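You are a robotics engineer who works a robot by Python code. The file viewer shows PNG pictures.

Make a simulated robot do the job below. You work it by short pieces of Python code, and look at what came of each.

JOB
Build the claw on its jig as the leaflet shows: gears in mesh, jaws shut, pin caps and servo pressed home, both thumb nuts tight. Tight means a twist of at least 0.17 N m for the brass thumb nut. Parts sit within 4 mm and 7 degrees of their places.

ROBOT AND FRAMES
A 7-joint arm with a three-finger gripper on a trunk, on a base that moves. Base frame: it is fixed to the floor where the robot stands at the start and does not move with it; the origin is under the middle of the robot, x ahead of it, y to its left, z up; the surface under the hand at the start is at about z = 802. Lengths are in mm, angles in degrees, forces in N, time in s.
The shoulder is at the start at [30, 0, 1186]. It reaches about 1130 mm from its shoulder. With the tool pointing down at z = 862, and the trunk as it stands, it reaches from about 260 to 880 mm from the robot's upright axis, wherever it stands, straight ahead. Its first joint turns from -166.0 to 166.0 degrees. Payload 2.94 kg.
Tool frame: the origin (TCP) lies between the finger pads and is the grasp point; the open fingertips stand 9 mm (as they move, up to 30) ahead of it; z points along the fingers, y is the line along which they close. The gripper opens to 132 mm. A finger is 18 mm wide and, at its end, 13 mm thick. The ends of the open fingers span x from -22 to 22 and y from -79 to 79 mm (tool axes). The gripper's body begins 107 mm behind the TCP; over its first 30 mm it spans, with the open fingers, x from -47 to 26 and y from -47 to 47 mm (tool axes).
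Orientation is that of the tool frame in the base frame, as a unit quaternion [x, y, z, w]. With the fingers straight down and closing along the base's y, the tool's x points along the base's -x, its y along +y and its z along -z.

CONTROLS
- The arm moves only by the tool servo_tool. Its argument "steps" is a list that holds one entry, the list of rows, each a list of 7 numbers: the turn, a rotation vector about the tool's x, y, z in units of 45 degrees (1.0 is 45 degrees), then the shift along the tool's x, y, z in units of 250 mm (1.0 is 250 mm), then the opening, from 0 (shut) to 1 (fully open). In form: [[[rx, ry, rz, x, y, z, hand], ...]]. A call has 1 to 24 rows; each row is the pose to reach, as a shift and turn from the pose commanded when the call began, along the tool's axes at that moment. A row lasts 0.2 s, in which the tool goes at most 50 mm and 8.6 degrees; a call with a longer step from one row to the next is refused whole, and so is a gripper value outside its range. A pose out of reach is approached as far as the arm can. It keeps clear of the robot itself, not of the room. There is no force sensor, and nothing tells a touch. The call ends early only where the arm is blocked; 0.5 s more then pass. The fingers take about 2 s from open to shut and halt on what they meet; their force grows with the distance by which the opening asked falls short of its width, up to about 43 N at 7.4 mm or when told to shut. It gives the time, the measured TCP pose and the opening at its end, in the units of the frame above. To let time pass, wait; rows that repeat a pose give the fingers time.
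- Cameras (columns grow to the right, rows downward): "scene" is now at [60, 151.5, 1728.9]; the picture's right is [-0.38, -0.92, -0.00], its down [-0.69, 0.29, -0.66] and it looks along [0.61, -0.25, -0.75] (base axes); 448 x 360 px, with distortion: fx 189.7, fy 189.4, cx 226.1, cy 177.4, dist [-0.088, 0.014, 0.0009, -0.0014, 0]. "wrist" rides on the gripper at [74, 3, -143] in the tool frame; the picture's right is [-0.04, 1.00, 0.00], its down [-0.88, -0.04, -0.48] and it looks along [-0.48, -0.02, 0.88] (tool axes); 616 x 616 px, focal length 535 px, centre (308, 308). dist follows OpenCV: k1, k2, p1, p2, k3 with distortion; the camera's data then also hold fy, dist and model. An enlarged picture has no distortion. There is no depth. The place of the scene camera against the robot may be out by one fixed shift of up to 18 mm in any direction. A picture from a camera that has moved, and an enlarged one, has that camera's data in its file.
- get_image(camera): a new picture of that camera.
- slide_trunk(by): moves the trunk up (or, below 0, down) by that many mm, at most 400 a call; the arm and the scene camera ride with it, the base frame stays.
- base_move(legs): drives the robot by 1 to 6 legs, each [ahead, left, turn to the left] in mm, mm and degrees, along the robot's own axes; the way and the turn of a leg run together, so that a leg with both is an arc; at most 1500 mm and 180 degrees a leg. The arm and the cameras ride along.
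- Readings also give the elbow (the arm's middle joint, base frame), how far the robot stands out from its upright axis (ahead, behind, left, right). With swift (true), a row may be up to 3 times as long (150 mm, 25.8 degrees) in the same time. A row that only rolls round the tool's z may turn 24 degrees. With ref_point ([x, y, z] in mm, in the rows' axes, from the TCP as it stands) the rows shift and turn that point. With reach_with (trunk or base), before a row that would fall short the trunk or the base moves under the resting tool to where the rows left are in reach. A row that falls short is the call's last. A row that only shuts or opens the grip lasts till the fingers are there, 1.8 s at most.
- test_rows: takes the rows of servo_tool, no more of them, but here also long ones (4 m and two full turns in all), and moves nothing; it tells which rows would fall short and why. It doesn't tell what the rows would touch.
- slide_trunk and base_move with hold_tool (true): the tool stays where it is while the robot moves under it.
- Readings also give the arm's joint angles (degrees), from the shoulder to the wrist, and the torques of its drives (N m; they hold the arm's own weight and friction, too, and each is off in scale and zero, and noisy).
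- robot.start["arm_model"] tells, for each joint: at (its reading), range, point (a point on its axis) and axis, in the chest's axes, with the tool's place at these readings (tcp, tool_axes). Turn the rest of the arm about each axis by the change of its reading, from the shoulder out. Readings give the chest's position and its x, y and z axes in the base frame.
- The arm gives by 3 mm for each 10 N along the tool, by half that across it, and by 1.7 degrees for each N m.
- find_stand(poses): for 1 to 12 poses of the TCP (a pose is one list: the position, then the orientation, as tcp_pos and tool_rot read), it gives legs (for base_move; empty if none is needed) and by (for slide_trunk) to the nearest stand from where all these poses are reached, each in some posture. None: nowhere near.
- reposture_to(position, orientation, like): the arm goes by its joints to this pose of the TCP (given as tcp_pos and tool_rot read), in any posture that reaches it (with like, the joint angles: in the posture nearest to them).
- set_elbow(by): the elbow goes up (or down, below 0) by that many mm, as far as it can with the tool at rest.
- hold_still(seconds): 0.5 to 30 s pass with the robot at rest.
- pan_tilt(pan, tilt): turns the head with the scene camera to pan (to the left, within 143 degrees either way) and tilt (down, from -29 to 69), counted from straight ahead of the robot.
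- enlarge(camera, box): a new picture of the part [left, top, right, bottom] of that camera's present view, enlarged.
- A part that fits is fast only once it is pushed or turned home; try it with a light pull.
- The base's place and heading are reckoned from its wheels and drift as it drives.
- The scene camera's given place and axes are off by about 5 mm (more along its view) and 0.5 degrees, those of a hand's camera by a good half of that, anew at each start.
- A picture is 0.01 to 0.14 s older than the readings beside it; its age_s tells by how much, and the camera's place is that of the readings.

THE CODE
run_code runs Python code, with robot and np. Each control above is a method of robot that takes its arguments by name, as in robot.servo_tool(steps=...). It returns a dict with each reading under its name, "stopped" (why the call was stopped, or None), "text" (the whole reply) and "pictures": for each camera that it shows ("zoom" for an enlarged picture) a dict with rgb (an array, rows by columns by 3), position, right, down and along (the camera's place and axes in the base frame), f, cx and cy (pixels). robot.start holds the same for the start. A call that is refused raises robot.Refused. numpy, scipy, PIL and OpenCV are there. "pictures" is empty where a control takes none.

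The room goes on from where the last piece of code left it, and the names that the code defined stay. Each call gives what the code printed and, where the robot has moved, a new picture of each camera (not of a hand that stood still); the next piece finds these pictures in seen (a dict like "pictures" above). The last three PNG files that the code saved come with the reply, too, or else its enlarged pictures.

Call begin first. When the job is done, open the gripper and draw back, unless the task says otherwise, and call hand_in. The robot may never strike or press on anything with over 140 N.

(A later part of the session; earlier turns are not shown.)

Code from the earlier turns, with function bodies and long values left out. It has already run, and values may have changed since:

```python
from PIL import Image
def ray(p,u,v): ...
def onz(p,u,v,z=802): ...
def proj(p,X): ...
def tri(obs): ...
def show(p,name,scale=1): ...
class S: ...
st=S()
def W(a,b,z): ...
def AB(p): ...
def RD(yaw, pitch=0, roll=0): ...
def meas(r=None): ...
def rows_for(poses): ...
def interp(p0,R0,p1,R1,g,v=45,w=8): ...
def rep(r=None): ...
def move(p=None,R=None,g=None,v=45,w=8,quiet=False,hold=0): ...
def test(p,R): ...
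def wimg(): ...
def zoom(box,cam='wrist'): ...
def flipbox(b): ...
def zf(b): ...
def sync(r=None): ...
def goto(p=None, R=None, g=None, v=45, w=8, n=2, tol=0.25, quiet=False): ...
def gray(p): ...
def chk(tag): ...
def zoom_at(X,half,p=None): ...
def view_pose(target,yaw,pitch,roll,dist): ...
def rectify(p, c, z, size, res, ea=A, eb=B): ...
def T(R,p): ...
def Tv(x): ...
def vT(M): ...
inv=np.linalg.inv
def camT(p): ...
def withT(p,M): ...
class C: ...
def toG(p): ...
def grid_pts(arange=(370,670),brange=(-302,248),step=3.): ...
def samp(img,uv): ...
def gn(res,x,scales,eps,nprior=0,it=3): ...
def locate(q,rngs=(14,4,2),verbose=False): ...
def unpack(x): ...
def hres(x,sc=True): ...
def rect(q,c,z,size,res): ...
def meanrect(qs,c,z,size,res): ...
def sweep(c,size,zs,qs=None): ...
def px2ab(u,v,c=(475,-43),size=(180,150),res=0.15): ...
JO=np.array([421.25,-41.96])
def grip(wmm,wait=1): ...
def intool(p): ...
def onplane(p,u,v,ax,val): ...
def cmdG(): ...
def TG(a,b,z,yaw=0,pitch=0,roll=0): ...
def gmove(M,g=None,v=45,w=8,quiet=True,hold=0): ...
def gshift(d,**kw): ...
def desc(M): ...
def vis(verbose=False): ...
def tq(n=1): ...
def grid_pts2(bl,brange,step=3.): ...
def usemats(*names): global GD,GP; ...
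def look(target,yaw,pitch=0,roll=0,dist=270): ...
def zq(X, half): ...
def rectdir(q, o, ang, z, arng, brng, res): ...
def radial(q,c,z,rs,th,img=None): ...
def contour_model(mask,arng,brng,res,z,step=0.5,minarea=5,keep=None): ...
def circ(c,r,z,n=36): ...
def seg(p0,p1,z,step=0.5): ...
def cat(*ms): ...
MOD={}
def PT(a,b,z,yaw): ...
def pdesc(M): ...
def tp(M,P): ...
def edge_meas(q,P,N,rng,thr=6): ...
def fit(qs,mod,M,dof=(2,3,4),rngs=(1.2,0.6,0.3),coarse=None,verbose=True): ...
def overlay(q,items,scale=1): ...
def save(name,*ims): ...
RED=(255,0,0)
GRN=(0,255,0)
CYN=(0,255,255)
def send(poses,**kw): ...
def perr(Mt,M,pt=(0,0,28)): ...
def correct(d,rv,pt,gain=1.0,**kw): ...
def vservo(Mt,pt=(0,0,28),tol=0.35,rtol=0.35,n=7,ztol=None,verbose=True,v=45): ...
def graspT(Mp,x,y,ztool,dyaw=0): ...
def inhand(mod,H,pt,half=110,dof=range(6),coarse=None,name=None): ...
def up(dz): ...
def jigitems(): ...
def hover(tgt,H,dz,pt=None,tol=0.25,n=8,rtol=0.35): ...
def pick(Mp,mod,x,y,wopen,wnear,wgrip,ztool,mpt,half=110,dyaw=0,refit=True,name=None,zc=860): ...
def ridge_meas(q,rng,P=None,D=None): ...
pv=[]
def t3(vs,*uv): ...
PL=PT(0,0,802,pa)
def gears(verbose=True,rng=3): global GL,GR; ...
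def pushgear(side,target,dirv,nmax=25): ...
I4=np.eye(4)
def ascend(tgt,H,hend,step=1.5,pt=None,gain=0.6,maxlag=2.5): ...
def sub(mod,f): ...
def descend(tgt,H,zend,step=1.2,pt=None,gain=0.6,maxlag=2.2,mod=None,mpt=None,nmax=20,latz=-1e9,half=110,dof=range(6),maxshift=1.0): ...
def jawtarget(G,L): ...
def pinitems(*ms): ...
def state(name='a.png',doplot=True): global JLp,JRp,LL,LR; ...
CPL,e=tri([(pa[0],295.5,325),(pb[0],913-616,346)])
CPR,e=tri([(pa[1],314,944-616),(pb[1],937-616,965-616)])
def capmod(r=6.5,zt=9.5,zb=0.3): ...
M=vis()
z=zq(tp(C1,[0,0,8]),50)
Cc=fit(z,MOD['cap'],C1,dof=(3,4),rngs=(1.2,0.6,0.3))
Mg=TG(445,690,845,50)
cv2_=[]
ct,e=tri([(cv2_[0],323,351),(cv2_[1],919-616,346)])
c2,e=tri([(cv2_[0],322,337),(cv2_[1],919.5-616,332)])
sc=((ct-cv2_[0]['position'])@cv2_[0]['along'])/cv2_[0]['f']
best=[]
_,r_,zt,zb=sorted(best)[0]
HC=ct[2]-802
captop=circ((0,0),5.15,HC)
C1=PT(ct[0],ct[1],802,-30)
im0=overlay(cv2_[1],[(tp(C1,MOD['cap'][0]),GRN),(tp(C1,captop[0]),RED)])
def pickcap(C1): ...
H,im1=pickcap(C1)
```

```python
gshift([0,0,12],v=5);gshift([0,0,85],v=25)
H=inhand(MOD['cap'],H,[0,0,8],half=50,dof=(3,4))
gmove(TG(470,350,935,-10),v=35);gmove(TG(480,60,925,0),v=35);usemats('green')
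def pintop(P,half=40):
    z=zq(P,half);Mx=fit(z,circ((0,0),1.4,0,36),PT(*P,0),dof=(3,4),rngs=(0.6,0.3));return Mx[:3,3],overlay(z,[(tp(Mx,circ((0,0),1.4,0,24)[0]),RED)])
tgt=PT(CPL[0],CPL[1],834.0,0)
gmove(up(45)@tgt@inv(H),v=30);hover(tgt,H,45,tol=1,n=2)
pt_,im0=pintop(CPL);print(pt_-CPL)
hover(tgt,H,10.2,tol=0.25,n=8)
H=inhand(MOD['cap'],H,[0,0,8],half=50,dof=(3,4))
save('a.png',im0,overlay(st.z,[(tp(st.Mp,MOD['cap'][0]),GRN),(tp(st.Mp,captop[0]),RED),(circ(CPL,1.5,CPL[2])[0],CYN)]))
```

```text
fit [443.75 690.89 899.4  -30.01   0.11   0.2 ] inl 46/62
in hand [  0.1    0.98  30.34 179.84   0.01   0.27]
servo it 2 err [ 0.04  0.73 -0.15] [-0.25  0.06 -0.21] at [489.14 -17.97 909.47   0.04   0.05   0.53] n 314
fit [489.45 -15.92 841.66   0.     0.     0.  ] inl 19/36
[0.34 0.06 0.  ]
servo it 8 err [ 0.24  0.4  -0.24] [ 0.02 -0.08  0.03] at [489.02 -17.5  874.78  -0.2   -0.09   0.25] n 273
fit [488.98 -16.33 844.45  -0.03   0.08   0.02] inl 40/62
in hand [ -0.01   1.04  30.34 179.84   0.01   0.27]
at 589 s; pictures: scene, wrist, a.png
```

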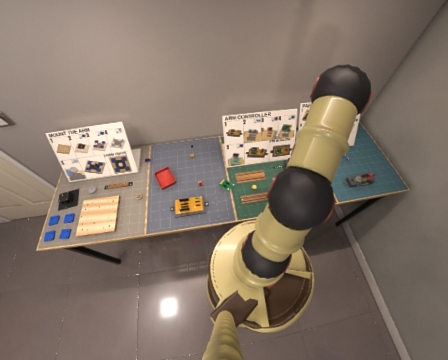

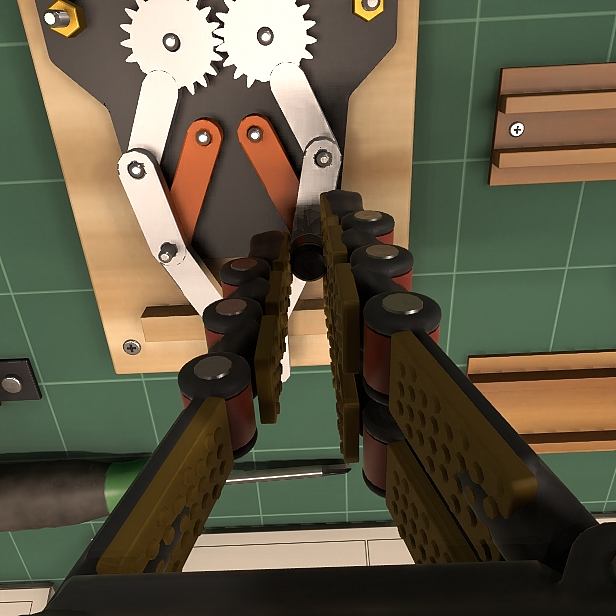

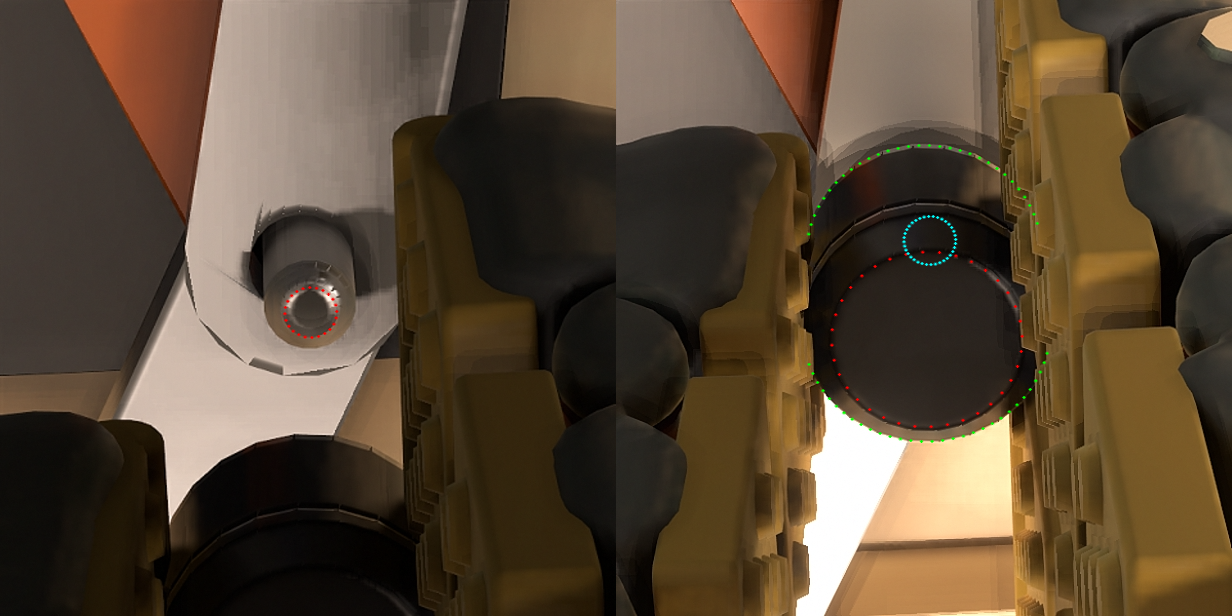

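```python
H[:3,3]=[0.05,1.01,30.34]
ok=descend(tgt,H,-1,step=0.9,mod=MOD['cap'],mpt=[0,0,8],half=50,dof=(3,4),gain=0.5,maxlag=2.2)
save('a.png',overlay(st.z,[(tp(st.Mp,MOD['cap'][0]),GRN),(tp(st.Mp,captop[0]),RED),(circ(CPL,6.75,833.8)[0],CYN)]))
```

```text
h 9.82 lat [-0.07  0.56] lag 0.28 shift [ 0.06  0.03 -0.  ] ang [-0.04  0.09  0.01] [-23.94 -17.91  -7.46  -0.28]
h 9.03 lat [-0.68 -0.2 ] lag 0.38 shift [ 0.06  0.04 -0.  ] ang [-0.02  0.08  0.03] [-24.14 -18.32  -6.64  -0.31]
h 8.31 lat [ 0.03 -0.13] lag 0.57 shift [ 0.07  0.06 -0.  ] ang [-0.04  0.06  0.02] [-24.6  -18.43  -6.5   -0.34]
h 6.92 lat [0.41 0.2 ] lag 0.08 shift [ 0.06  0.03 -0.  ] ang [-0.04  0.06  0.02] [-24.13 -17.98  -7.07  -0.25]
h 6.24 lat [0.28 0.51] lag 0.29 shift [ 0.04  0.05 -0.  ] ang [-0.05  0.01  0.03] [-23.87 -17.62  -6.65  -0.2 ]
h 4.92 lat [-0.1  -0.15] lag -0.12 shift [ 0.03  0.03 -0.  ] ang [-0.02  0.09  0.01] [-23.61 -17.9   -7.47  -0.46]
h 4.14 lat [-0.49  0.2 ] lag -0.00 shift [ 0.03  0.04 -0.  ] ang [-0.03  0.09  0.01] [-24.16 -18.04  -7.66  -0.28]
h 3.60 lat [0.13 0.17] lag 0.35 shift [ 0.03  0.03 -0.  ] ang [-0.03  0.07  0.02] [-24.58 -17.91  -6.37  -0.35]
h 2.61 lat [-0.18 -0.07] lag 0.26 shift [ 0.02  0.02 -0.  ] ang [-0.02  0.09  0.01] [-23.87 -17.99  -7.14  -0.2 ]
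h 1.23 lat [-0.07 -0.62] lag -0.22 shift [ 0.01  0.01 -0.  ] ang [-0.02  0.05  0.01] [-24.04 -18.46  -7.18  -0.12]
h 0.50 lat [-0.24 -0.29] lag -0.05 shift [ 0.02  0.02 -0.  ] ang [-0.03  0.1  -0.  ] [-24.39 -17.85  -7.03  -0.37]
h 0.37 lat [-0.02 -0.25] lag 0.73 shift [ 0.01  0.01 -0.  ] ang [-0.05  0.    0.02] [-23.78 -17.25  -6.1   -0.08]
h 0.09 lat [-0.11 -0.25] lag 1.35 shift [ 0.01  0.01 -0.  ] ang [-0.05  0.05 -0.02] [-22.57 -16.62  -6.38  -0.41]
h 0.14 lat [-0.17 -0.14] lag 2.29 shift [ 0.01  0.01 -0.  ] ang [-0.04  0.09 -0.02] [-22.47 -17.09  -6.59  -0.45]
resistance
at 597 s; pictures: scene, wrist, a.png
```

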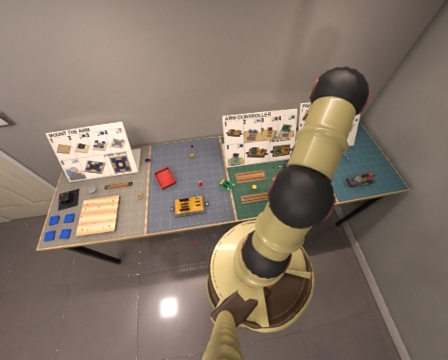

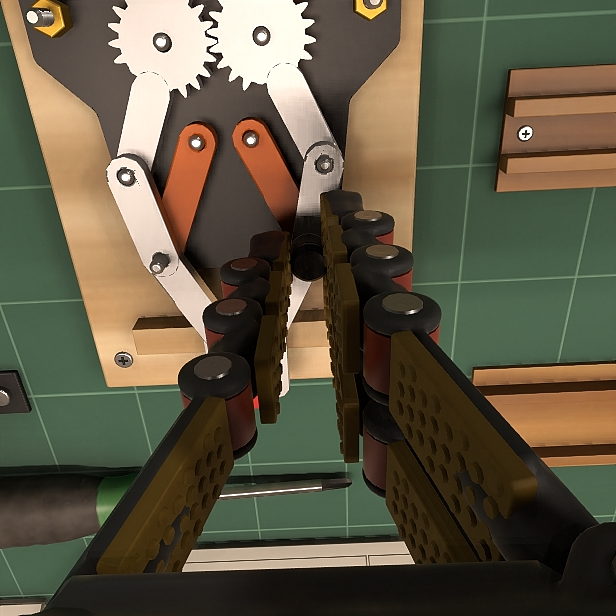

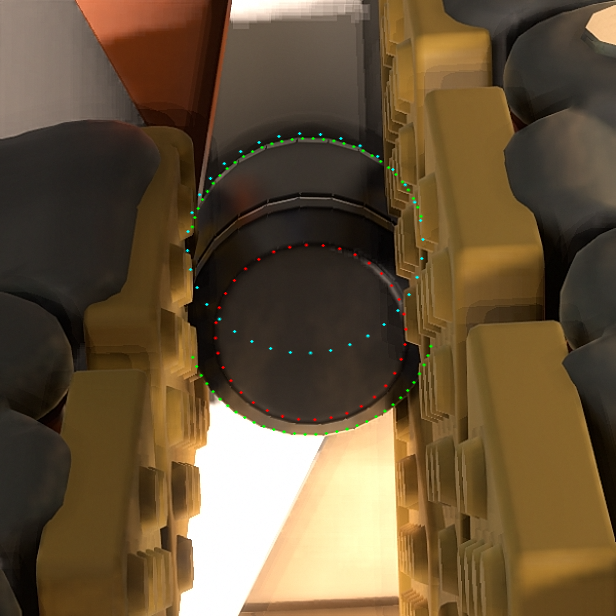

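```python
def press(tgt,H,n,step=1.0,mod=None,mpt=(0,0,8),half=50,dof=(3,4)):
    ptt=tp(H,[0,0,0]);tot=0
    for i in range(n):
        gshift([0,0,-step],hold=1);tot+=step
        M=vis();d,rv=perr(tgt@inv(H),M,ptt);s=''
        if mod is not None:
            Mp=M@H;z=zq(tp(Mp,mpt),half);Mp2=fit(z,mod,Mp,dof=dof,verbose=False);st.z=z;st.Mp=Mp2;s='shift %s'%(Mp2[:3,3]-Mp[:3,3])
        print('cmd %.1f h %.2f lat %s'%(tot,-d[2],d[:2]),s,tq()[[1,2,3,5]])
    return tot
tot=press(tgt,H,7,mod=MOD['cap'])
robot.hold_still(seconds=1.0)
gshift([0,0,tot+1.0],v=2,hold=1);M=vis();print(perr(tgt@inv(H),M,H[:3,3]),tq())
```

```text
cmd 1.0 h 0.05 lat [-0.21 -0.06] shift [ 0.01  0.01 -0.  ] [-21.11 -15.19  -5.54  -0.28]
cmd 2.0 h -0.03 lat [-0.25  0.03] shift [0.01 0.01 0.  ] [-19.5  -14.94  -5.67  -0.32]
cmd 3.0 h -0.09 lat [-0.33  0.15] shift [0.02 0.02 0.  ] [-18.53 -14.15  -5.25  -0.48]
cmd 4.0 h -0.15 lat [-0.42  0.27] shift [0.01 0.01 0.  ] [-18.46 -12.53  -4.69  -0.81]
cmd 5.0 h -0.19 lat [-0.56  0.2 ] shift [ 0.01  0.   -0.  ] [-16.15 -12.64  -4.7   -0.7 ]
cmd 6.0 h -0.21 lat [-0.69  0.27] shift [ 0.01  0.01 -0.  ] [-15.41 -11.8   -5.05  -1.02]
cmd 7.0 h -0.24 lat [-0.82  0.38] shift [ 0.01  0.   -0.  ] [-15.06 -10.58  -4.47  -1.25]
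(array([-0.83,  0.51, -0.12]), array([-0.04, -0.03,  0.15])) [  2.44 -22.97 -16.    -5.6   -0.1   -0.39  -0.22]
at 603 s; pictures: scene, wrist, 1410_zoom.png, 1413_zoom.png, 1416_zoom.png
```

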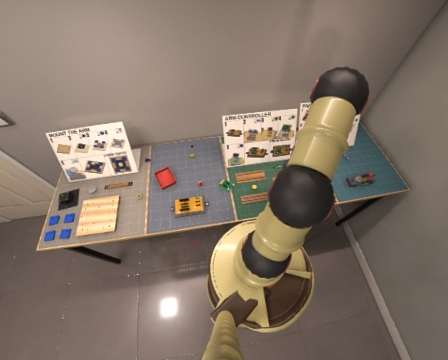

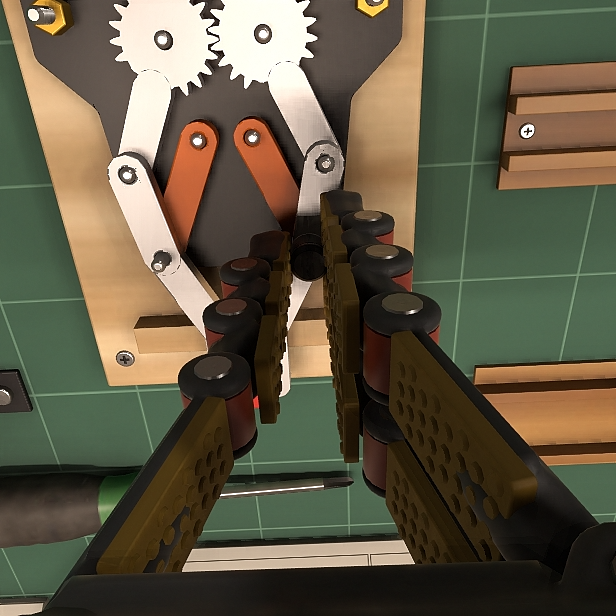

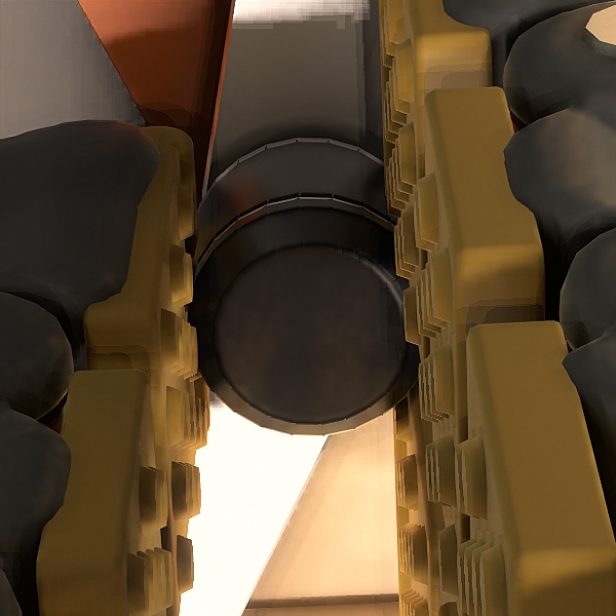

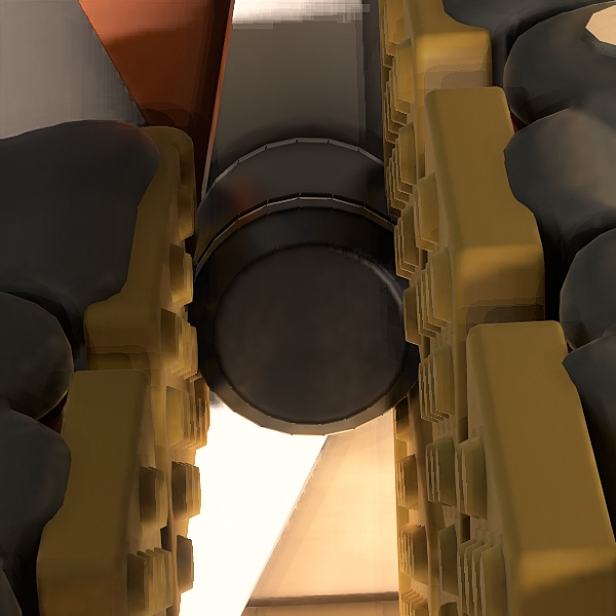

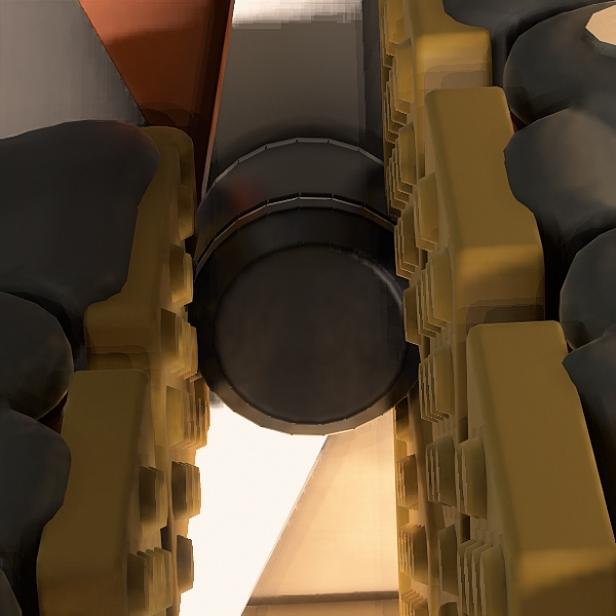

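```python
def jawz(mod,Mp,half=150):
    z=zq(tp(Mp,[35,0,6]),half);return z
vis();zA=zoom([230,130,390,290]);zA2=zoom([240,270,380,410]);MA=st.M
for i in range(5):
    d,rv=perr(tgt@inv(H),st.M,H[:3,3]);correct(np.r_[d[:2]*0.3,0.8],rv*0,H[:3,3],hold=1);vis();d,rv=perr(tgt@inv(H),st.M,H[:3,3]);print(-d[2],d[:2],tq()[[1,2,3,5]])
    if -d[2]>1.8: break
zB=zoom([230,130,390,290]);zB2=zoom([240,270,380,410])
Image.fromarray(np.vstack([np.hstack([zA['rgb'],zB['rgb']]),np.hstack([zA2['rgb'],zB2['rgb']])])).save('a.png')
```

```text
0.3292829583964476 [-0.08 -0.22] [-23.35 -16.71  -6.43   0.02]
0.6815929446123619 [ 0.12 -0.29] [-24.2  -17.56  -5.68   0.04]
1.0222212681322844 [ 0.35 -0.52] [-24.48 -17.39  -5.36   0.21]
2.3534869102248877 [ 0.16 -0.4 ] [-23.83 -17.74  -6.63   0.06]
at 605 s; pictures: scene, wrist, a.png
```

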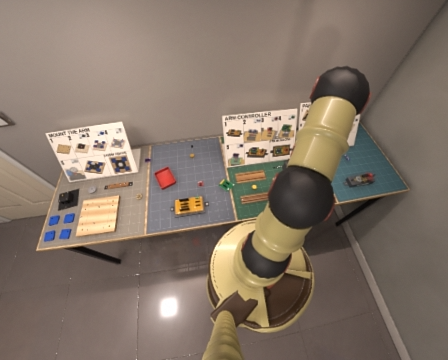

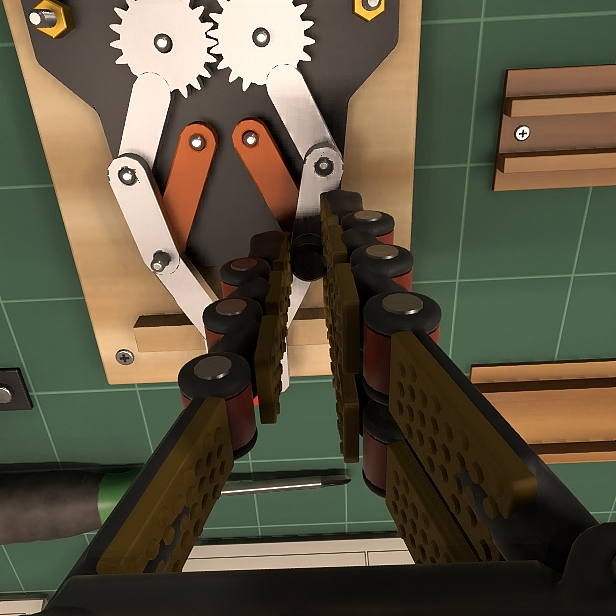

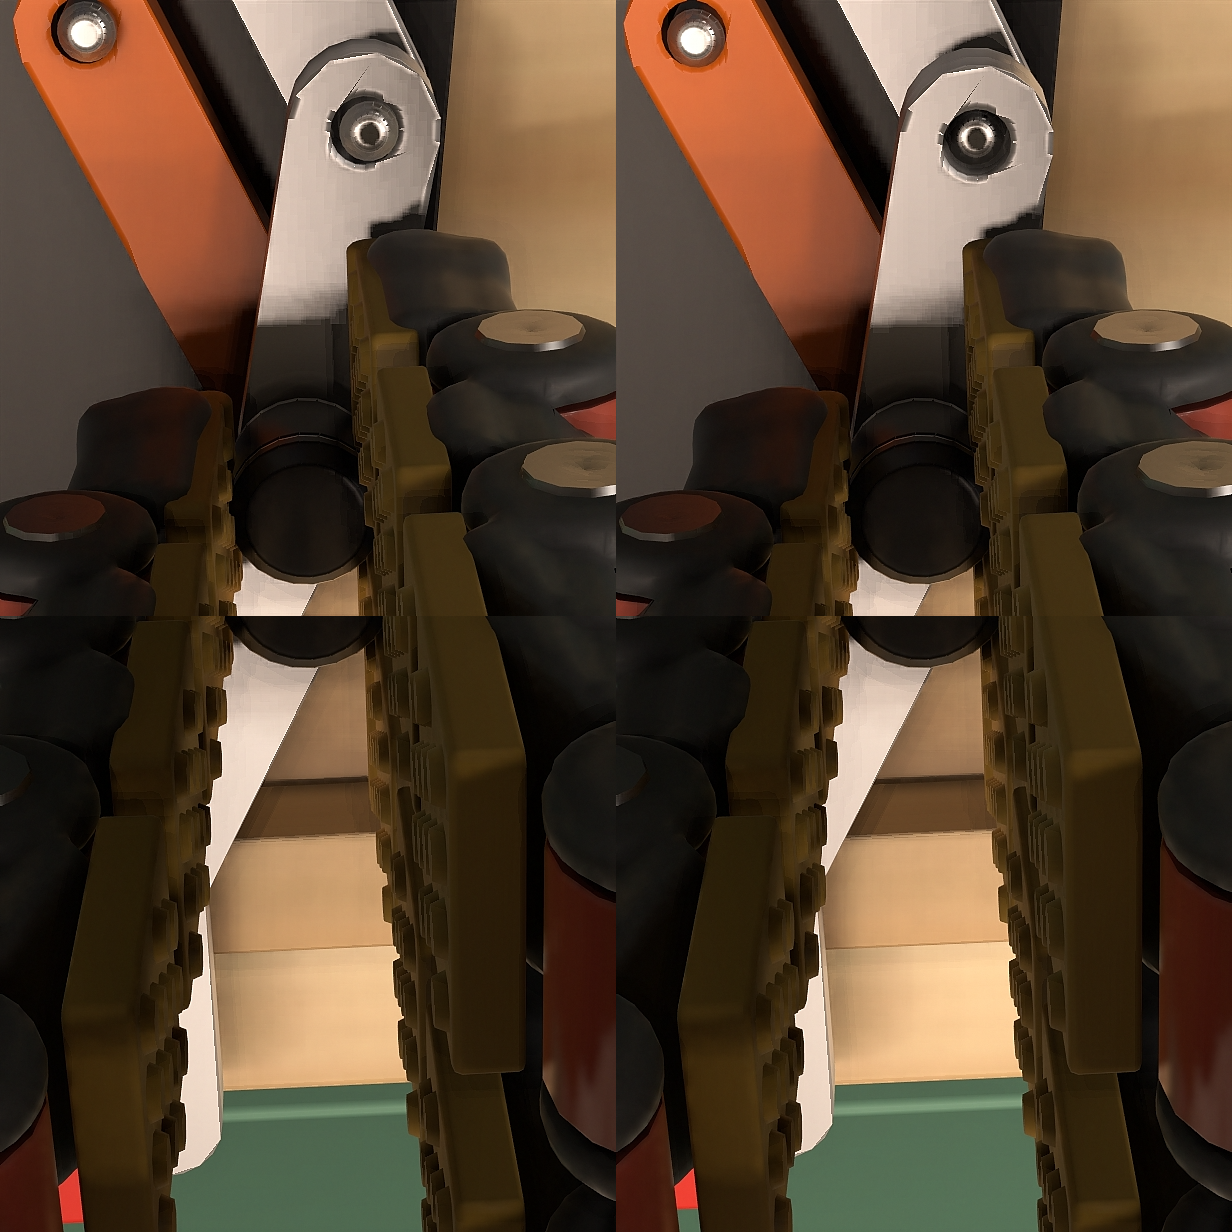

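```python
descend(tgt,H,-0.3,step=1.0,gain=0.4,maxlag=1.5,nmax=6)
print(grip(22,1));gshift([0,0,16],v=4);gshift([0,0,30],v=15);grip(80,0)
look([*(JO+[60,0]),828],0,-15,0,250);state()
CPR0=CPR.copy();save('b.png',overlay(zq(CPR,40),[(circ(CPR,1.5,CPR[2],24)[0],RED)]))
gshift([0,0,30]);gmove(TG(500,300,945,10));usemats('blue');grip(26,0)
gmove(TG(800,440,900,0));gmove(TG(860,460,875,0));vis(True)
z=zq([877,462,808],60);save('c.png',overlay(z,[([877,462,802],RED)]));zc2=z
```

```text
h 1.93 lat [ 0.1 -0.4] lag 0.57  [-24.06 -17.03  -5.81  -0.08]
h 0.54 lat [-0.05  0.11] lag 0.18  [-23.3  -16.72  -5.92   0.05]
h 0.38 lat [ 0.   -0.03] lag 0.86  [-23.43 -16.65  -5.43   0.03]
h 0.21 lat [-0.08  0.14] lag 1.37  [-21.55 -16.53  -6.03  -0.04]
h 0.05 lat [-0.19  0.22] lag 1.73  [-21.28 -15.29  -5.38  -0.19]
resistance
22.2
loc n 400 rms 0.07 d [-0.04 -0.15  0.08 -0.03 -0.46 -0.62]
L [421.25 -26.53  24.86] R [421.48 -57.06 -24.24]
fit [459.2   -8.67 828.   -11.32   0.     0.  ] inl 140/408
fit [459.86 -74.86 828.    11.72   0.     0.  ] inl 207/408
pads [1.67 1.75] [-0.85 -0.74]
loc n 322 rms 0.11 d [-0.24 -0.01 -0.01  0.31 -0.69 -1.72]
at 622 s; pictures: scene, wrist, a.png, b.png, c.png
```

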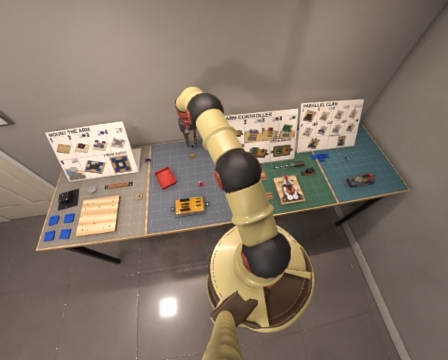

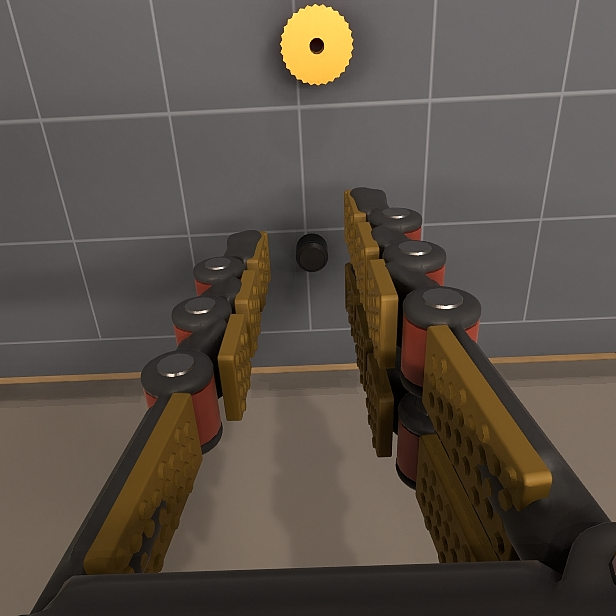

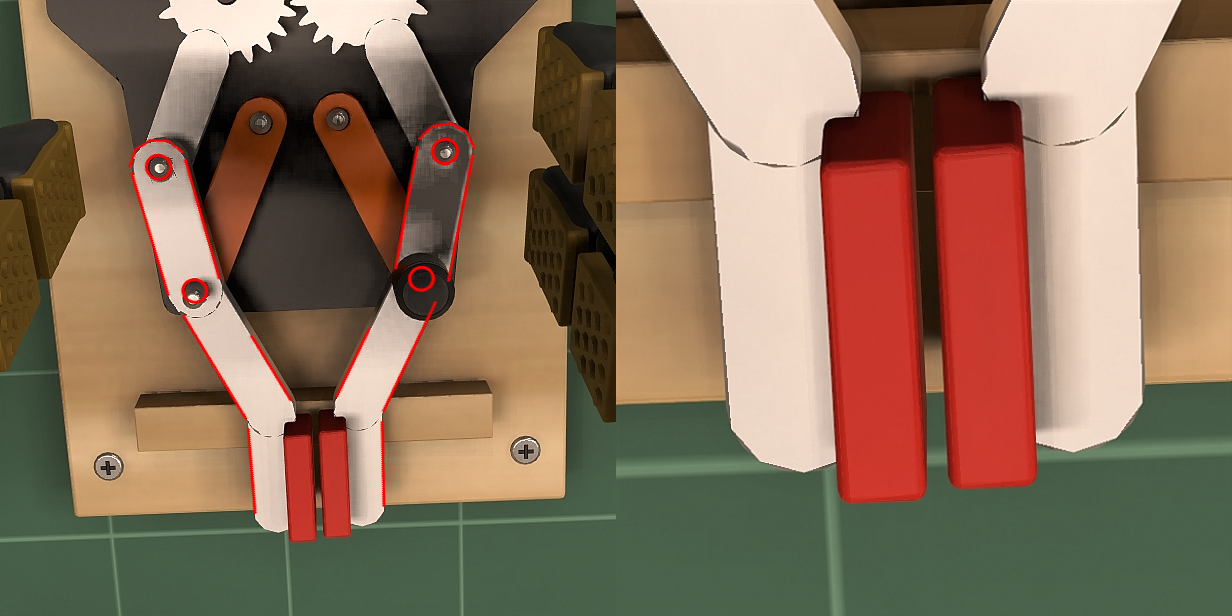

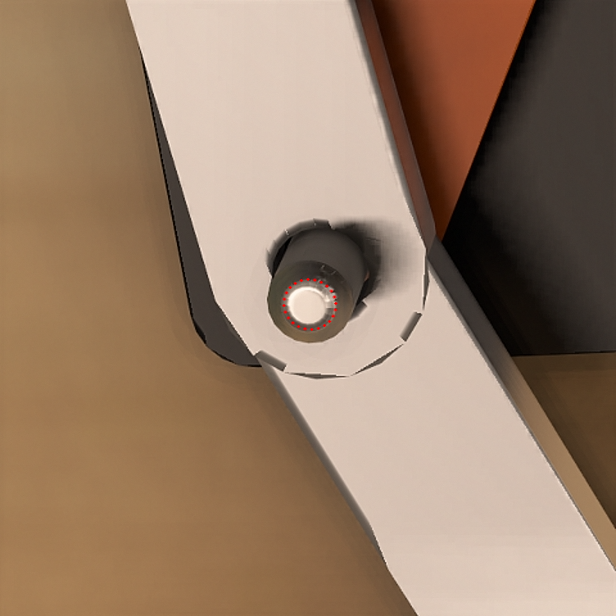

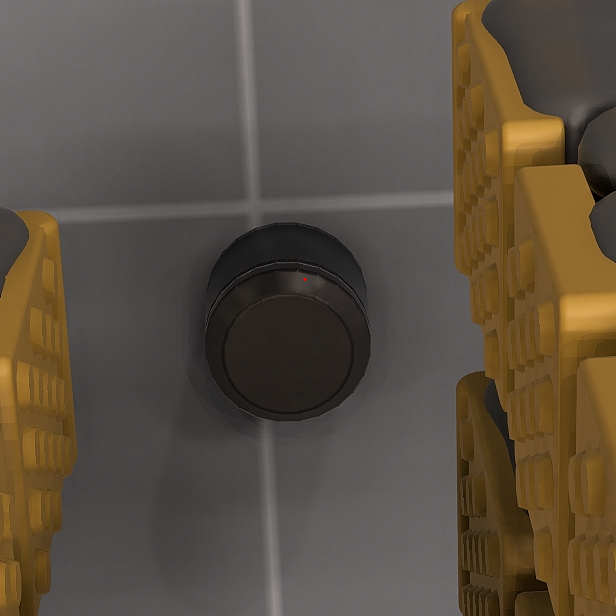

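```python
c=onplane(zc2,288,354,2,802+HC);print(c)
C2=fit(zc2,MOD['cap'],PT(c[0],c[1],802,0),dof=(3,4))
H,im1=pickcap(C2);H0=H.copy()
gshift([0,0,12],v=5);gshift([-30,0,85],v=25)
H=inhand(MOD['cap'],H,[0,0,8],half=50,dof=(3,4))
gmove(TG(640,420,935,0),v=35);gmove(TG(480,250,935,0),v=35);usemats('green')
tgt=PT(CPR[0],CPR[1],834.0,0)
gmove(up(55)@tgt@inv(H),v=30);hover(tgt,H,45,tol=1,n=2)
im0=overlay(zq(CPR,40),[(circ(CPR,1.5,CPR[2],24)[0],RED)])
hover(tgt,H,10.2,tol=0.3,n=6)
H=inhand(MOD['cap'],H,[0,0,8],half=50,dof=(3,4))
save('a.png',im1,im0,overlay(st.z,[(tp(st.Mp,MOD['cap'][0]),GRN),(tp(st.Mp,captop[0]),RED),(circ(CPR,1.5,CPR[2])[0],CYN)]))
```

```text
[878.62 460.38 813.81]
fit [878.57 460.39 802.     0.     0.     0.  ] inl 59/62
servo it 3 err [-0.12  0.24  0.2 ] [ 0.13  0.09 -0.27] at [878.65 459.21 859.8    0.27   0.09  -0.13] n 296
fit [878.57 460.38 802.     0.     0.     0.  ] inl 61/62
h 16.51 lat [0.25 0.28] lag -0.09  [-41.14 -24.57 -13.29  -0.29]
h 5.80 lat [0.34 0.84] lag -0.29  [-41.1  -24.59 -12.66  -0.28]
h 2.93 lat [-0.67 -0.8 ] lag -0.37  [-42.7  -24.37 -12.41  -0.42]
h 0.75 lat [-0.    0.01] lag -0.05  [-42.2  -24.15 -12.83  -0.4 ]
h -0.39 lat [ 0.34 -0.19] lag -0.44  [-42.05 -24.27 -13.09  -0.4 ]
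servo it 0 err [ 0.34 -0.19  0.39] [ 0.12  0.05 -0.27] at [878.21 459.64 831.81   0.27   0.05  -0.12] n 179
15.5 12.0
fit [878.82 461.   802.     0.     0.     0.  ] inl 37/62
[878.6  460.08 832.54   0.27  -0.11  -0.1 ] [  -0.27    0.97   30.54 -179.73    0.11   -0.1 ]
fit [847.35 461.12 898.41  -0.01  -0.38  -0.08] inl 45/62
in hand [  -0.24    1.02   30.54 -179.73    0.11   -0.1 ]
servo it 1 err [0.51 0.43 0.26] [ 0.2   0.13 -0.  ] at [488.89 -69.38 909.29   0.27   0.03  -0.3 ] n 410
servo it 1 err [-0.07  0.06 -0.68] [ 0.09 -0.   -0.02] at [489.55 -69.07 875.42   0.29  -0.11  -0.2 ] n 319
fit [489.71 -68.15 844.88   0.02   0.     0.09] inl 40/62
in hand [  -0.23    1.02   30.54 -179.73    0.11   -0.1 ]
at 646 s; pictures: scene, wrist, a.png
```

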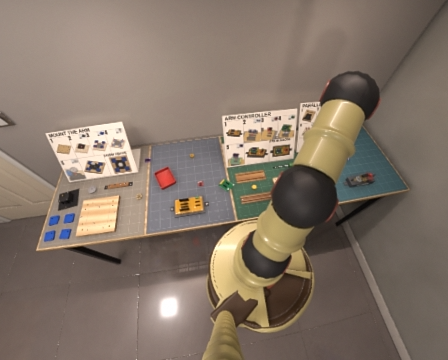

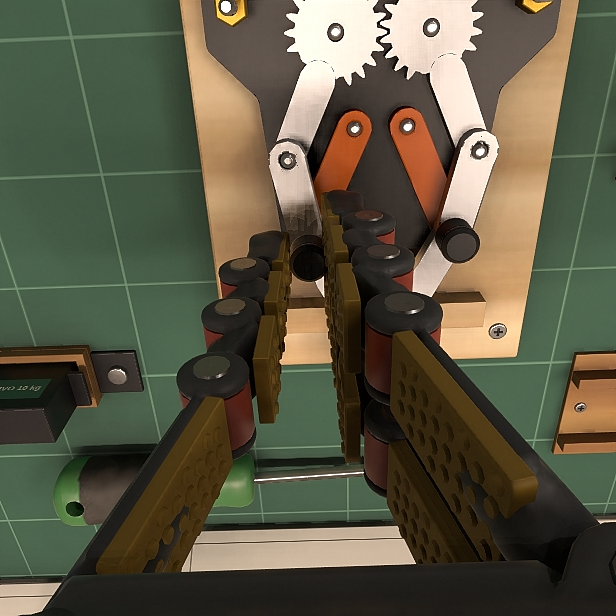

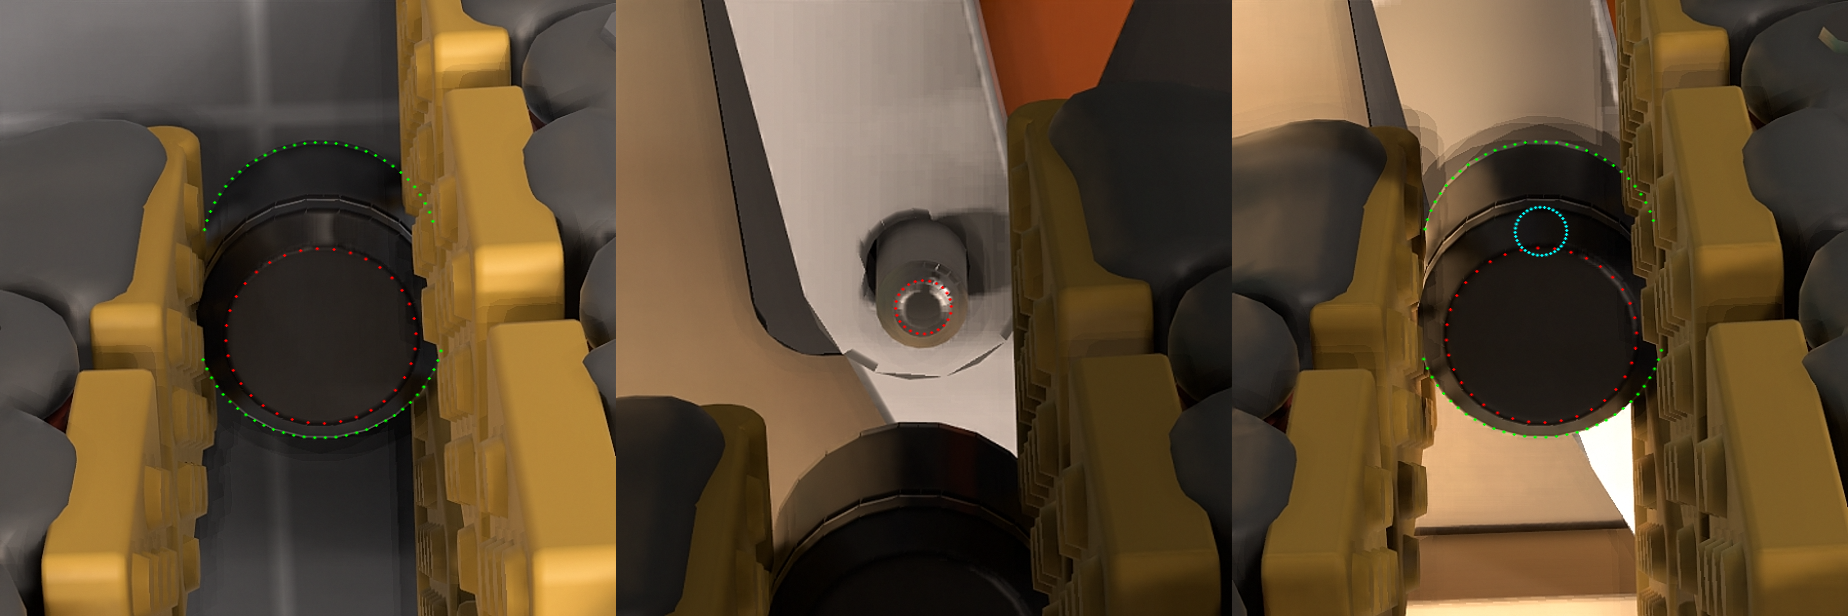

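```python
def press(tgt,H,n,step=1.0,mod=None,mpt=(0,0,8),half=50,dof=(3,4),gain=0.6,pt=(0,0,0)):
    ptt=tp(H,pt);c0=cmdG();M=vis();d0,_=perr(tgt@inv(H),M,ptt);d=d0
    for i in range(n):
        gshift(np.r_[(d-d0)[:2]*gain,-step],hold=1)
        M=vis();d,rv=perr(tgt@inv(H),M,ptt);s=''
        if mod is not None:
            Mp=M@H;z=zq(tp(Mp,mpt),half);Mp2=fit(z,mod,Mp,dof=dof,verbose=False);st.z=z;st.Mp=Mp2;s='shift %s'%(Mp2[:3,3]-Mp[:3,3])
        print('cmd %.1f h %.2f lat %s'%((i+1)*step,-d[2],d[:2]),s,tq()[[1,2,3,5]])
    return c0
ok=descend(tgt,H,-1,step=0.9,mod=MOD['cap'],mpt=[0,0,8],half=50,dof=(3,4),gain=0.5,maxlag=2.2,nmax=22)
h=(st.M@H)[2,3]-834;print('h',h)
if h<1.0:
    c0=press(tgt,H,7,mod=MOD['cap']);robot.hold_still(seconds=1.0)
    gmove(up(1.0)@c0,v=2,hold=1);vis();zA=zoom([230,130,390,290])
    for i in range(5):
        d,rv=perr(tgt@inv(H),st.M,H[:3,3]);correct(np.r_[d[:2]*0.3,0.8],rv*0,H[:3,3],hold=1);vis();d,rv=perr(tgt@inv(H),st.M,H[:3,3]);print(-d[2],d[:2],tq()[[1,2,3,5]])
        if -d[2]>1.6: break
    zB=zoom([230,130,390,290]);save('a.png',zA['rgb'],zB['rgb'])
```

```text
h 10.28 lat [-0.16  0.16] lag 0.30 shift [ 0.    0.01 -0.  ] ang [0.02 0.03 0.08] [-25.54 -19.06  -8.19  -0.29]
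h 9.45 lat [ 0.45 -0.91] lag 0.36 shift [ 0.03 -0.01  0.  ] ang [0.01 0.03 0.09] [-25.66 -19.39  -8.    -0.23]
h 8.70 lat [ 0.35 -0.16] lag 0.51 shift [ 0.04 -0.01 -0.  ] ang [0.   0.05 0.08] [-25.57 -19.32  -7.69  -0.35]
h 7.95 lat [ 0.98 -0.22] lag 0.67 shift [ 0.04 -0.03  0.  ] ang [0.02 0.03 0.07] [-25.9  -18.6   -7.6   -0.36]
h 7.24 lat [-0.48  0.25] lag 0.86 shift [ 0.03  0.01 -0.  ] ang [0.01 0.06 0.07] [-26.26 -19.12  -7.8   -0.44]
h 5.46 lat [-0.91 -0.69] lag -0.03 shift [ 0.02  0.02 -0.  ] ang [0.03 0.06 0.08] [-26.26 -19.    -7.6   -0.34]
h 4.90 lat [0.29 0.5 ] lag 0.32 shift [-0.02  0.01 -0.  ] ang [0.   0.03 0.05] [-26.18 -19.21  -7.89  -0.4 ]
h 3.37 lat [ 0.55 -0.4 ] lag -0.31 shift [-0.06  0.01  0.  ] ang [0.02 0.02 0.07] [-26.23 -19.07  -7.16  -0.31]
h 2.86 lat [ 0.06 -0.08] lag 0.08 shift [-0.06  0.02  0.  ] ang [0.02 0.05 0.06] [-26.39 -19.22  -7.39  -0.42]
h 2.04 lat [-0.18  0.1 ] lag 0.16 shift [-0.06  0.01  0.  ] ang [0.02 0.06 0.06] [-26.69 -19.2   -7.82  -0.41]
h 0.57 lat [0.36 0.22] lag -0.41 shift [-0.07  0.    0.  ] ang [0.01 0.06 0.06] [-26.4  -18.55  -7.46  -0.36]
h 0.02 lat [0.01 0.49] lag -0.07 shift [-0.03  0.03 -0.  ] ang [0.02 0.06 0.06] [-26.68 -18.89  -8.    -0.39]
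h 0.32 lat [-0.32 -0.1 ] lag 1.14 shift [-0.05  0.02  0.  ] ang [0.02 0.08 0.12] [-24.58 -18.12  -7.08  -0.33]
h 0.33 lat [-0.27  0.  ] lag 2.05 shift [-0.05  0.04 -0.  ] ang [0.05 0.01 0.09] [-24.22 -17.35  -7.26  -0.28]
h 0.21 lat [-0.18  0.19] lag 2.83 shift [-0.07  0.02 -0.  ] ang [ 0.04 -0.01  0.06] [-22.14 -16.71  -6.69  -0.33]
resistance
h 0.21350793347858144
cmd 1.0 h 0.09 lat [-0.18  0.36] shift [-0.03  0.04 -0.  ] [-21.8  -16.4   -6.81  -0.96]
cmd 2.0 h 0.07 lat [-0.4   0.48] shift [-0.03  0.04 -0.  ] [-21.14 -14.23  -5.62  -0.68]
cmd 3.0 h 0.02 lat [-0.48  0.39] shift [-0.04  0.03 -0.  ] [-19.05 -13.94  -5.85  -0.81]
cmd 4.0 h -0.03 lat [-0.56  0.33] shift [-0.02  0.03 -0.  ] [-17.81 -13.38  -5.67  -0.98]
cmd 5.0 h -0.07 lat [-0.62  0.3 ] shift [-0.01  0.05 -0.  ] [-16.84 -13.04  -5.84  -1.22]
cmd 6.0 h -0.07 lat [-0.61  0.33] shift [-0.03  0.02 -0.  ] [-17.39 -11.96  -4.7   -0.79]
cmd 7.0 h -0.10 lat [-0.59  0.39] shift [-0.03  0.02 -0.  ] [-14.48 -11.1   -4.26  -1.  ]
0.4203627529030882 [-0.22 -0.26] [-25.3  -17.56  -6.55  -0.18]
0.4244384650609163 [ 0.18 -0.18] [-24.47 -17.88  -6.8   -0.02]
0.7654839933662743 [0.47 0.09] [-25.68 -17.91  -6.08   0.15]
2.0557921478257413 [0.43 0.2 ] [-25.56 -18.9   -7.49  -0.12]
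at 663 s; pictures: scene, wrist, a.png
```

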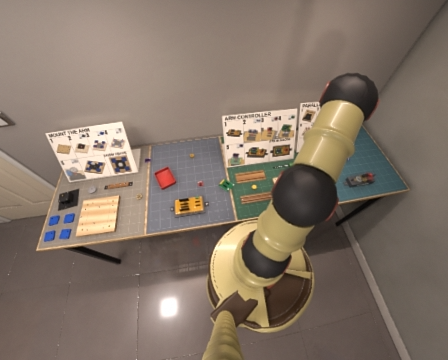

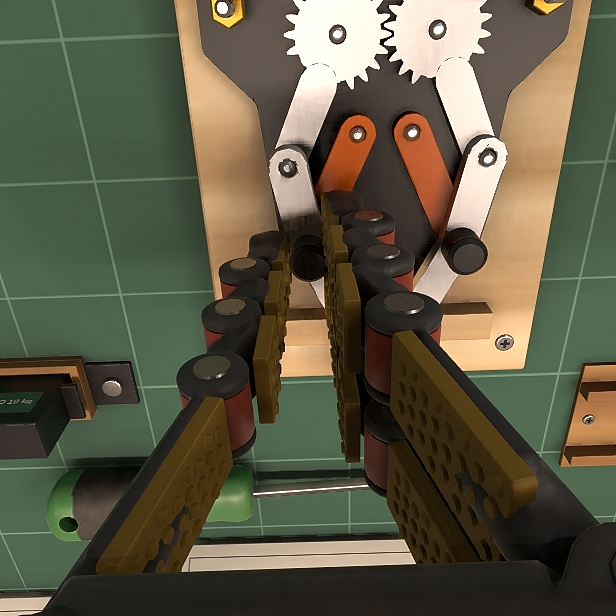

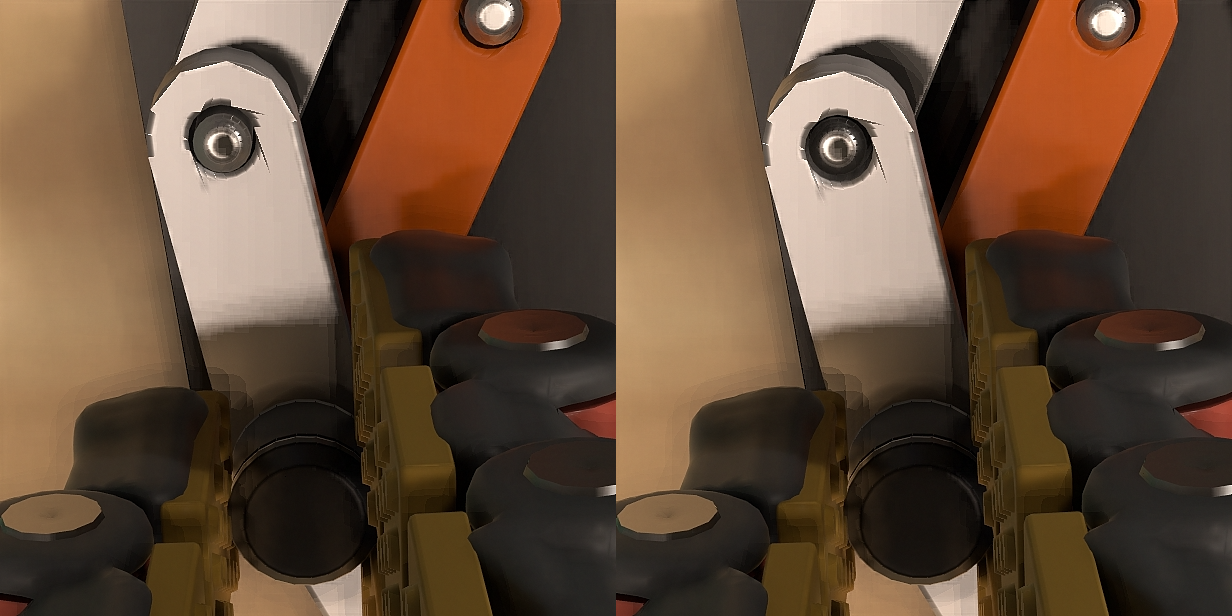

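```python
descend(tgt,H,-0.1,step=1.0,gain=0.4,maxlag=1.2,nmax=6)
print(grip(22,1));gshift([0,0,16],v=4);gshift([0,0,10],v=15)
def shutjaws():
    grip(44,0)
    Mg=TG(JO[0]+124,JO[1]-0.3,885,0);gmove(Mg);vservo(Mg,tol=0.7,n=3)
    Mg[2,3]=859.4;descend(Mg,I4,8,step=9,pt=(0,0,28));descend(Mg,I4,0,step=2.5,pt=(0,0,28));vservo(Mg,tol=0.3,n=5)
    for wv in (34,30): print(grip(wv,1))
    grip(42,1);gshift([0,0,20],v=5);gshift([0,0,30],v=15);grip(80,0)
shutjaws()
look([*(JO+[60,0]),828],0,-15,0,250);state()
```

```text
h 0.55 lat [0.33 0.24] lag -0.51  [-26.23 -19.04  -8.19  -0.48]
h 0.51 lat [ 0.25 -0.09] lag 0.11  [-25.3  -17.67  -6.81  -0.1 ]
h 0.44 lat [0.35 0.  ] lag 0.65  [-24.33 -17.5   -6.34   0.09]
h 0.37 lat [0.37 0.11] lag 1.12  [-24.21 -17.91  -6.88  -0.01]
h 0.22 lat [0.28 0.18] lag 1.44  [-22.94 -17.71  -7.03  -0.27]
resistance
22.1
servo it 1 err [-0.58 -0.    0.18] [0.11 0.16 0.22] at [545.75 -42.2  884.82  -0.22   0.16  -0.11] n 262
h 17.81 lat [-0.05  0.38] lag 1.39  [-26.84 -19.31  -8.85  -0.33]
h 8.85 lat [ 0.01 -0.3 ] lag 1.43  [-26.88 -19.47  -8.22  -0.39]
h 8.04 lat [-0.23 -0.08] lag 1.48  [-27.75 -19.5   -7.92  -0.37]
h 5.24 lat [-0.46  0.13] lag -0.30  [-27.88 -20.06  -8.06  -0.35]
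h 2.41 lat [0.3  0.09] lag -0.63  [-28.15 -19.3   -7.97  -0.32]
h -0.09 lat [0.96 0.12] lag -0.72  [-26.9  -19.88  -8.52  -0.27]
servo it 5 err [-0.69 -0.07  0.41] [-0.49  0.01 -0.28] at [545.93 -42.43 858.99   0.28   0.01   0.49] n 227
34.0
31.3
loc n 401 rms 0.08 d [ 0.02 -0.01  0.04  0.15 -0.99 -1.1 ]
L [420.92 -26.94  23.56] R [421.29 -57.46 -24.13]
fit [459.19 -10.53 828.   -11.16   0.     0.  ] inl 179/408
fit [459.81 -75.17 828.    11.97   0.     0.  ] inl 187/408
pads [-0.    0.15] [-0.87 -0.64]
at 686 s; pictures: scene, wrist, a.png
```

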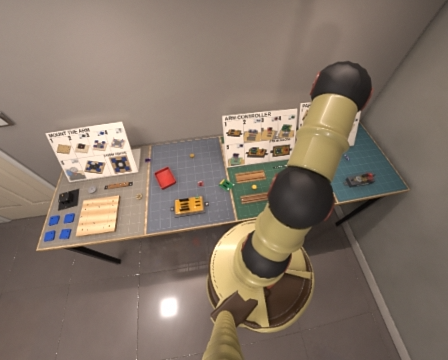

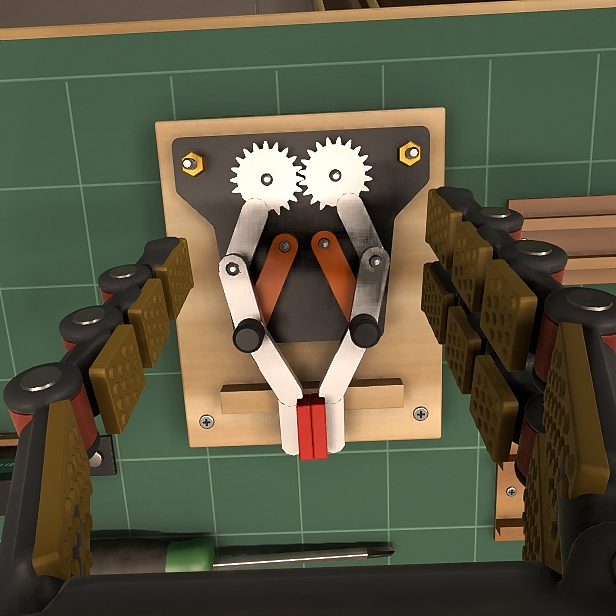

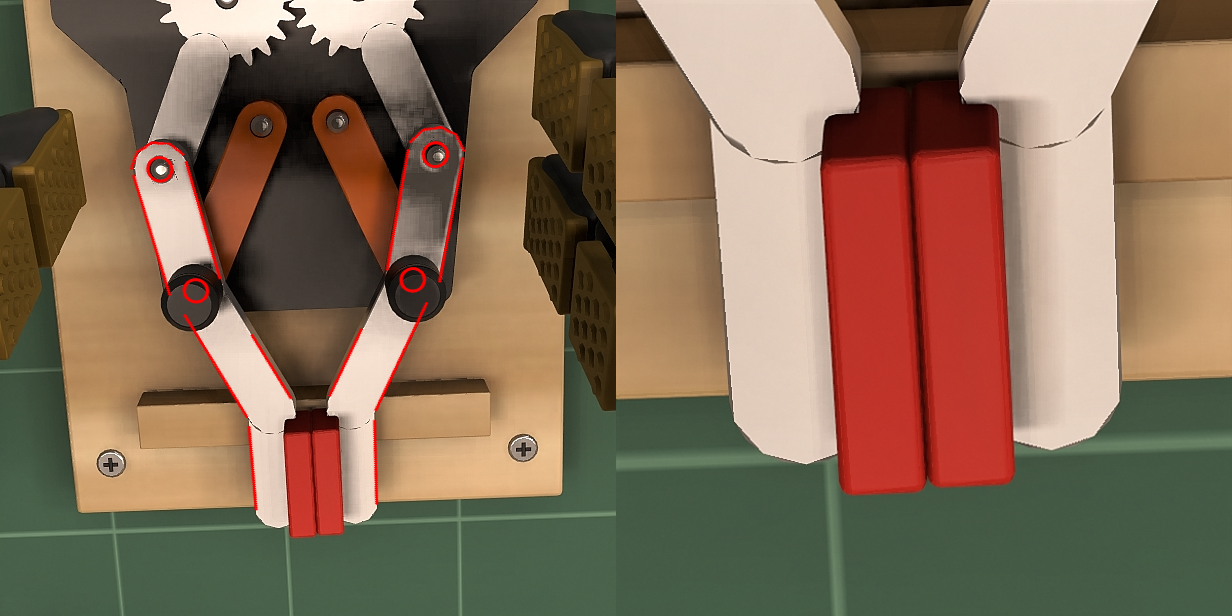

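```python
ZT=4.8
MOD['plate']=cat(seg((-19,-57.9),(14,-57.9),ZT),seg((14,-57.9),(14,-20),ZT),seg((16,-15.9),(36.9,-15.9),ZT),seg((36.9,-15.9),(36.9,15.9),ZT),seg((36.9,15.9),(16,15.9),ZT),
  seg((14,30),(14,57.9),ZT),seg((14,57.9),(-19,57.9),ZT),seg((-19,57.9),(-19,30),ZT),seg((-19,-20),(-19,-57.9),ZT),
  circ((-8,48.02),3.0,ZT,60),circ((-8,-48.02),3.0,ZT,60),circ((30,9),3.1,ZT),circ((30,-9),3.1,ZT))
fit(pv,MOD['plate'],PL,dof=range(6));PL=fit(pv,MOD['plate'],PL)
gshift([0,0,25]);grip(40,0);usemats('green','teal')
gmove(TG(560,-300,930,-60))
Mg=graspT(PL,0,5.2,900,90);print(desc(Mg));gmove(Mg,v=25);rep();vservo(Mg,tol=1,n=2)
z=zq(tp(PL,[0,0,5]),170);PL=fit(z,MOD['plate'],PL,coarse=(2,2))
save('a.png',overlay(z,[(tp(PL,MOD['plate'][0]),RED)],1.3),zoom([150,130,350,290],'scene')['rgb'])
```

```text
fit [ 669.22 -329.92  802.09  178.16   -0.06   -0.03] inl 1355/2187
fit [ 669.27 -329.92  802.    178.14    0.      0.  ] inl 1482/2187
[ 668.8  -335.11  900.    -91.86   -0.      0.  ]
t 691.2 p [ 411.  -624.3  900.9] err [ 0.49  0.74 -0.2 ] rerr [-0.   -0.09 -0.58] w 39.9 q [77.5, 61.5, 14.1, 42.4, 0.2, 61.6, 45.1]
servo it 1 err [ 0.38 -0.34 -0.69] [ 0.08  0.23 -0.06] at [ 668.3  -334.73  900.69  -91.79    0.23   -0.08] n 447
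fit [ 669.13 -329.9   802.    178.15    0.      0.  ] inl 523/729
at 692 s; pictures: scene, wrist, a.png
```

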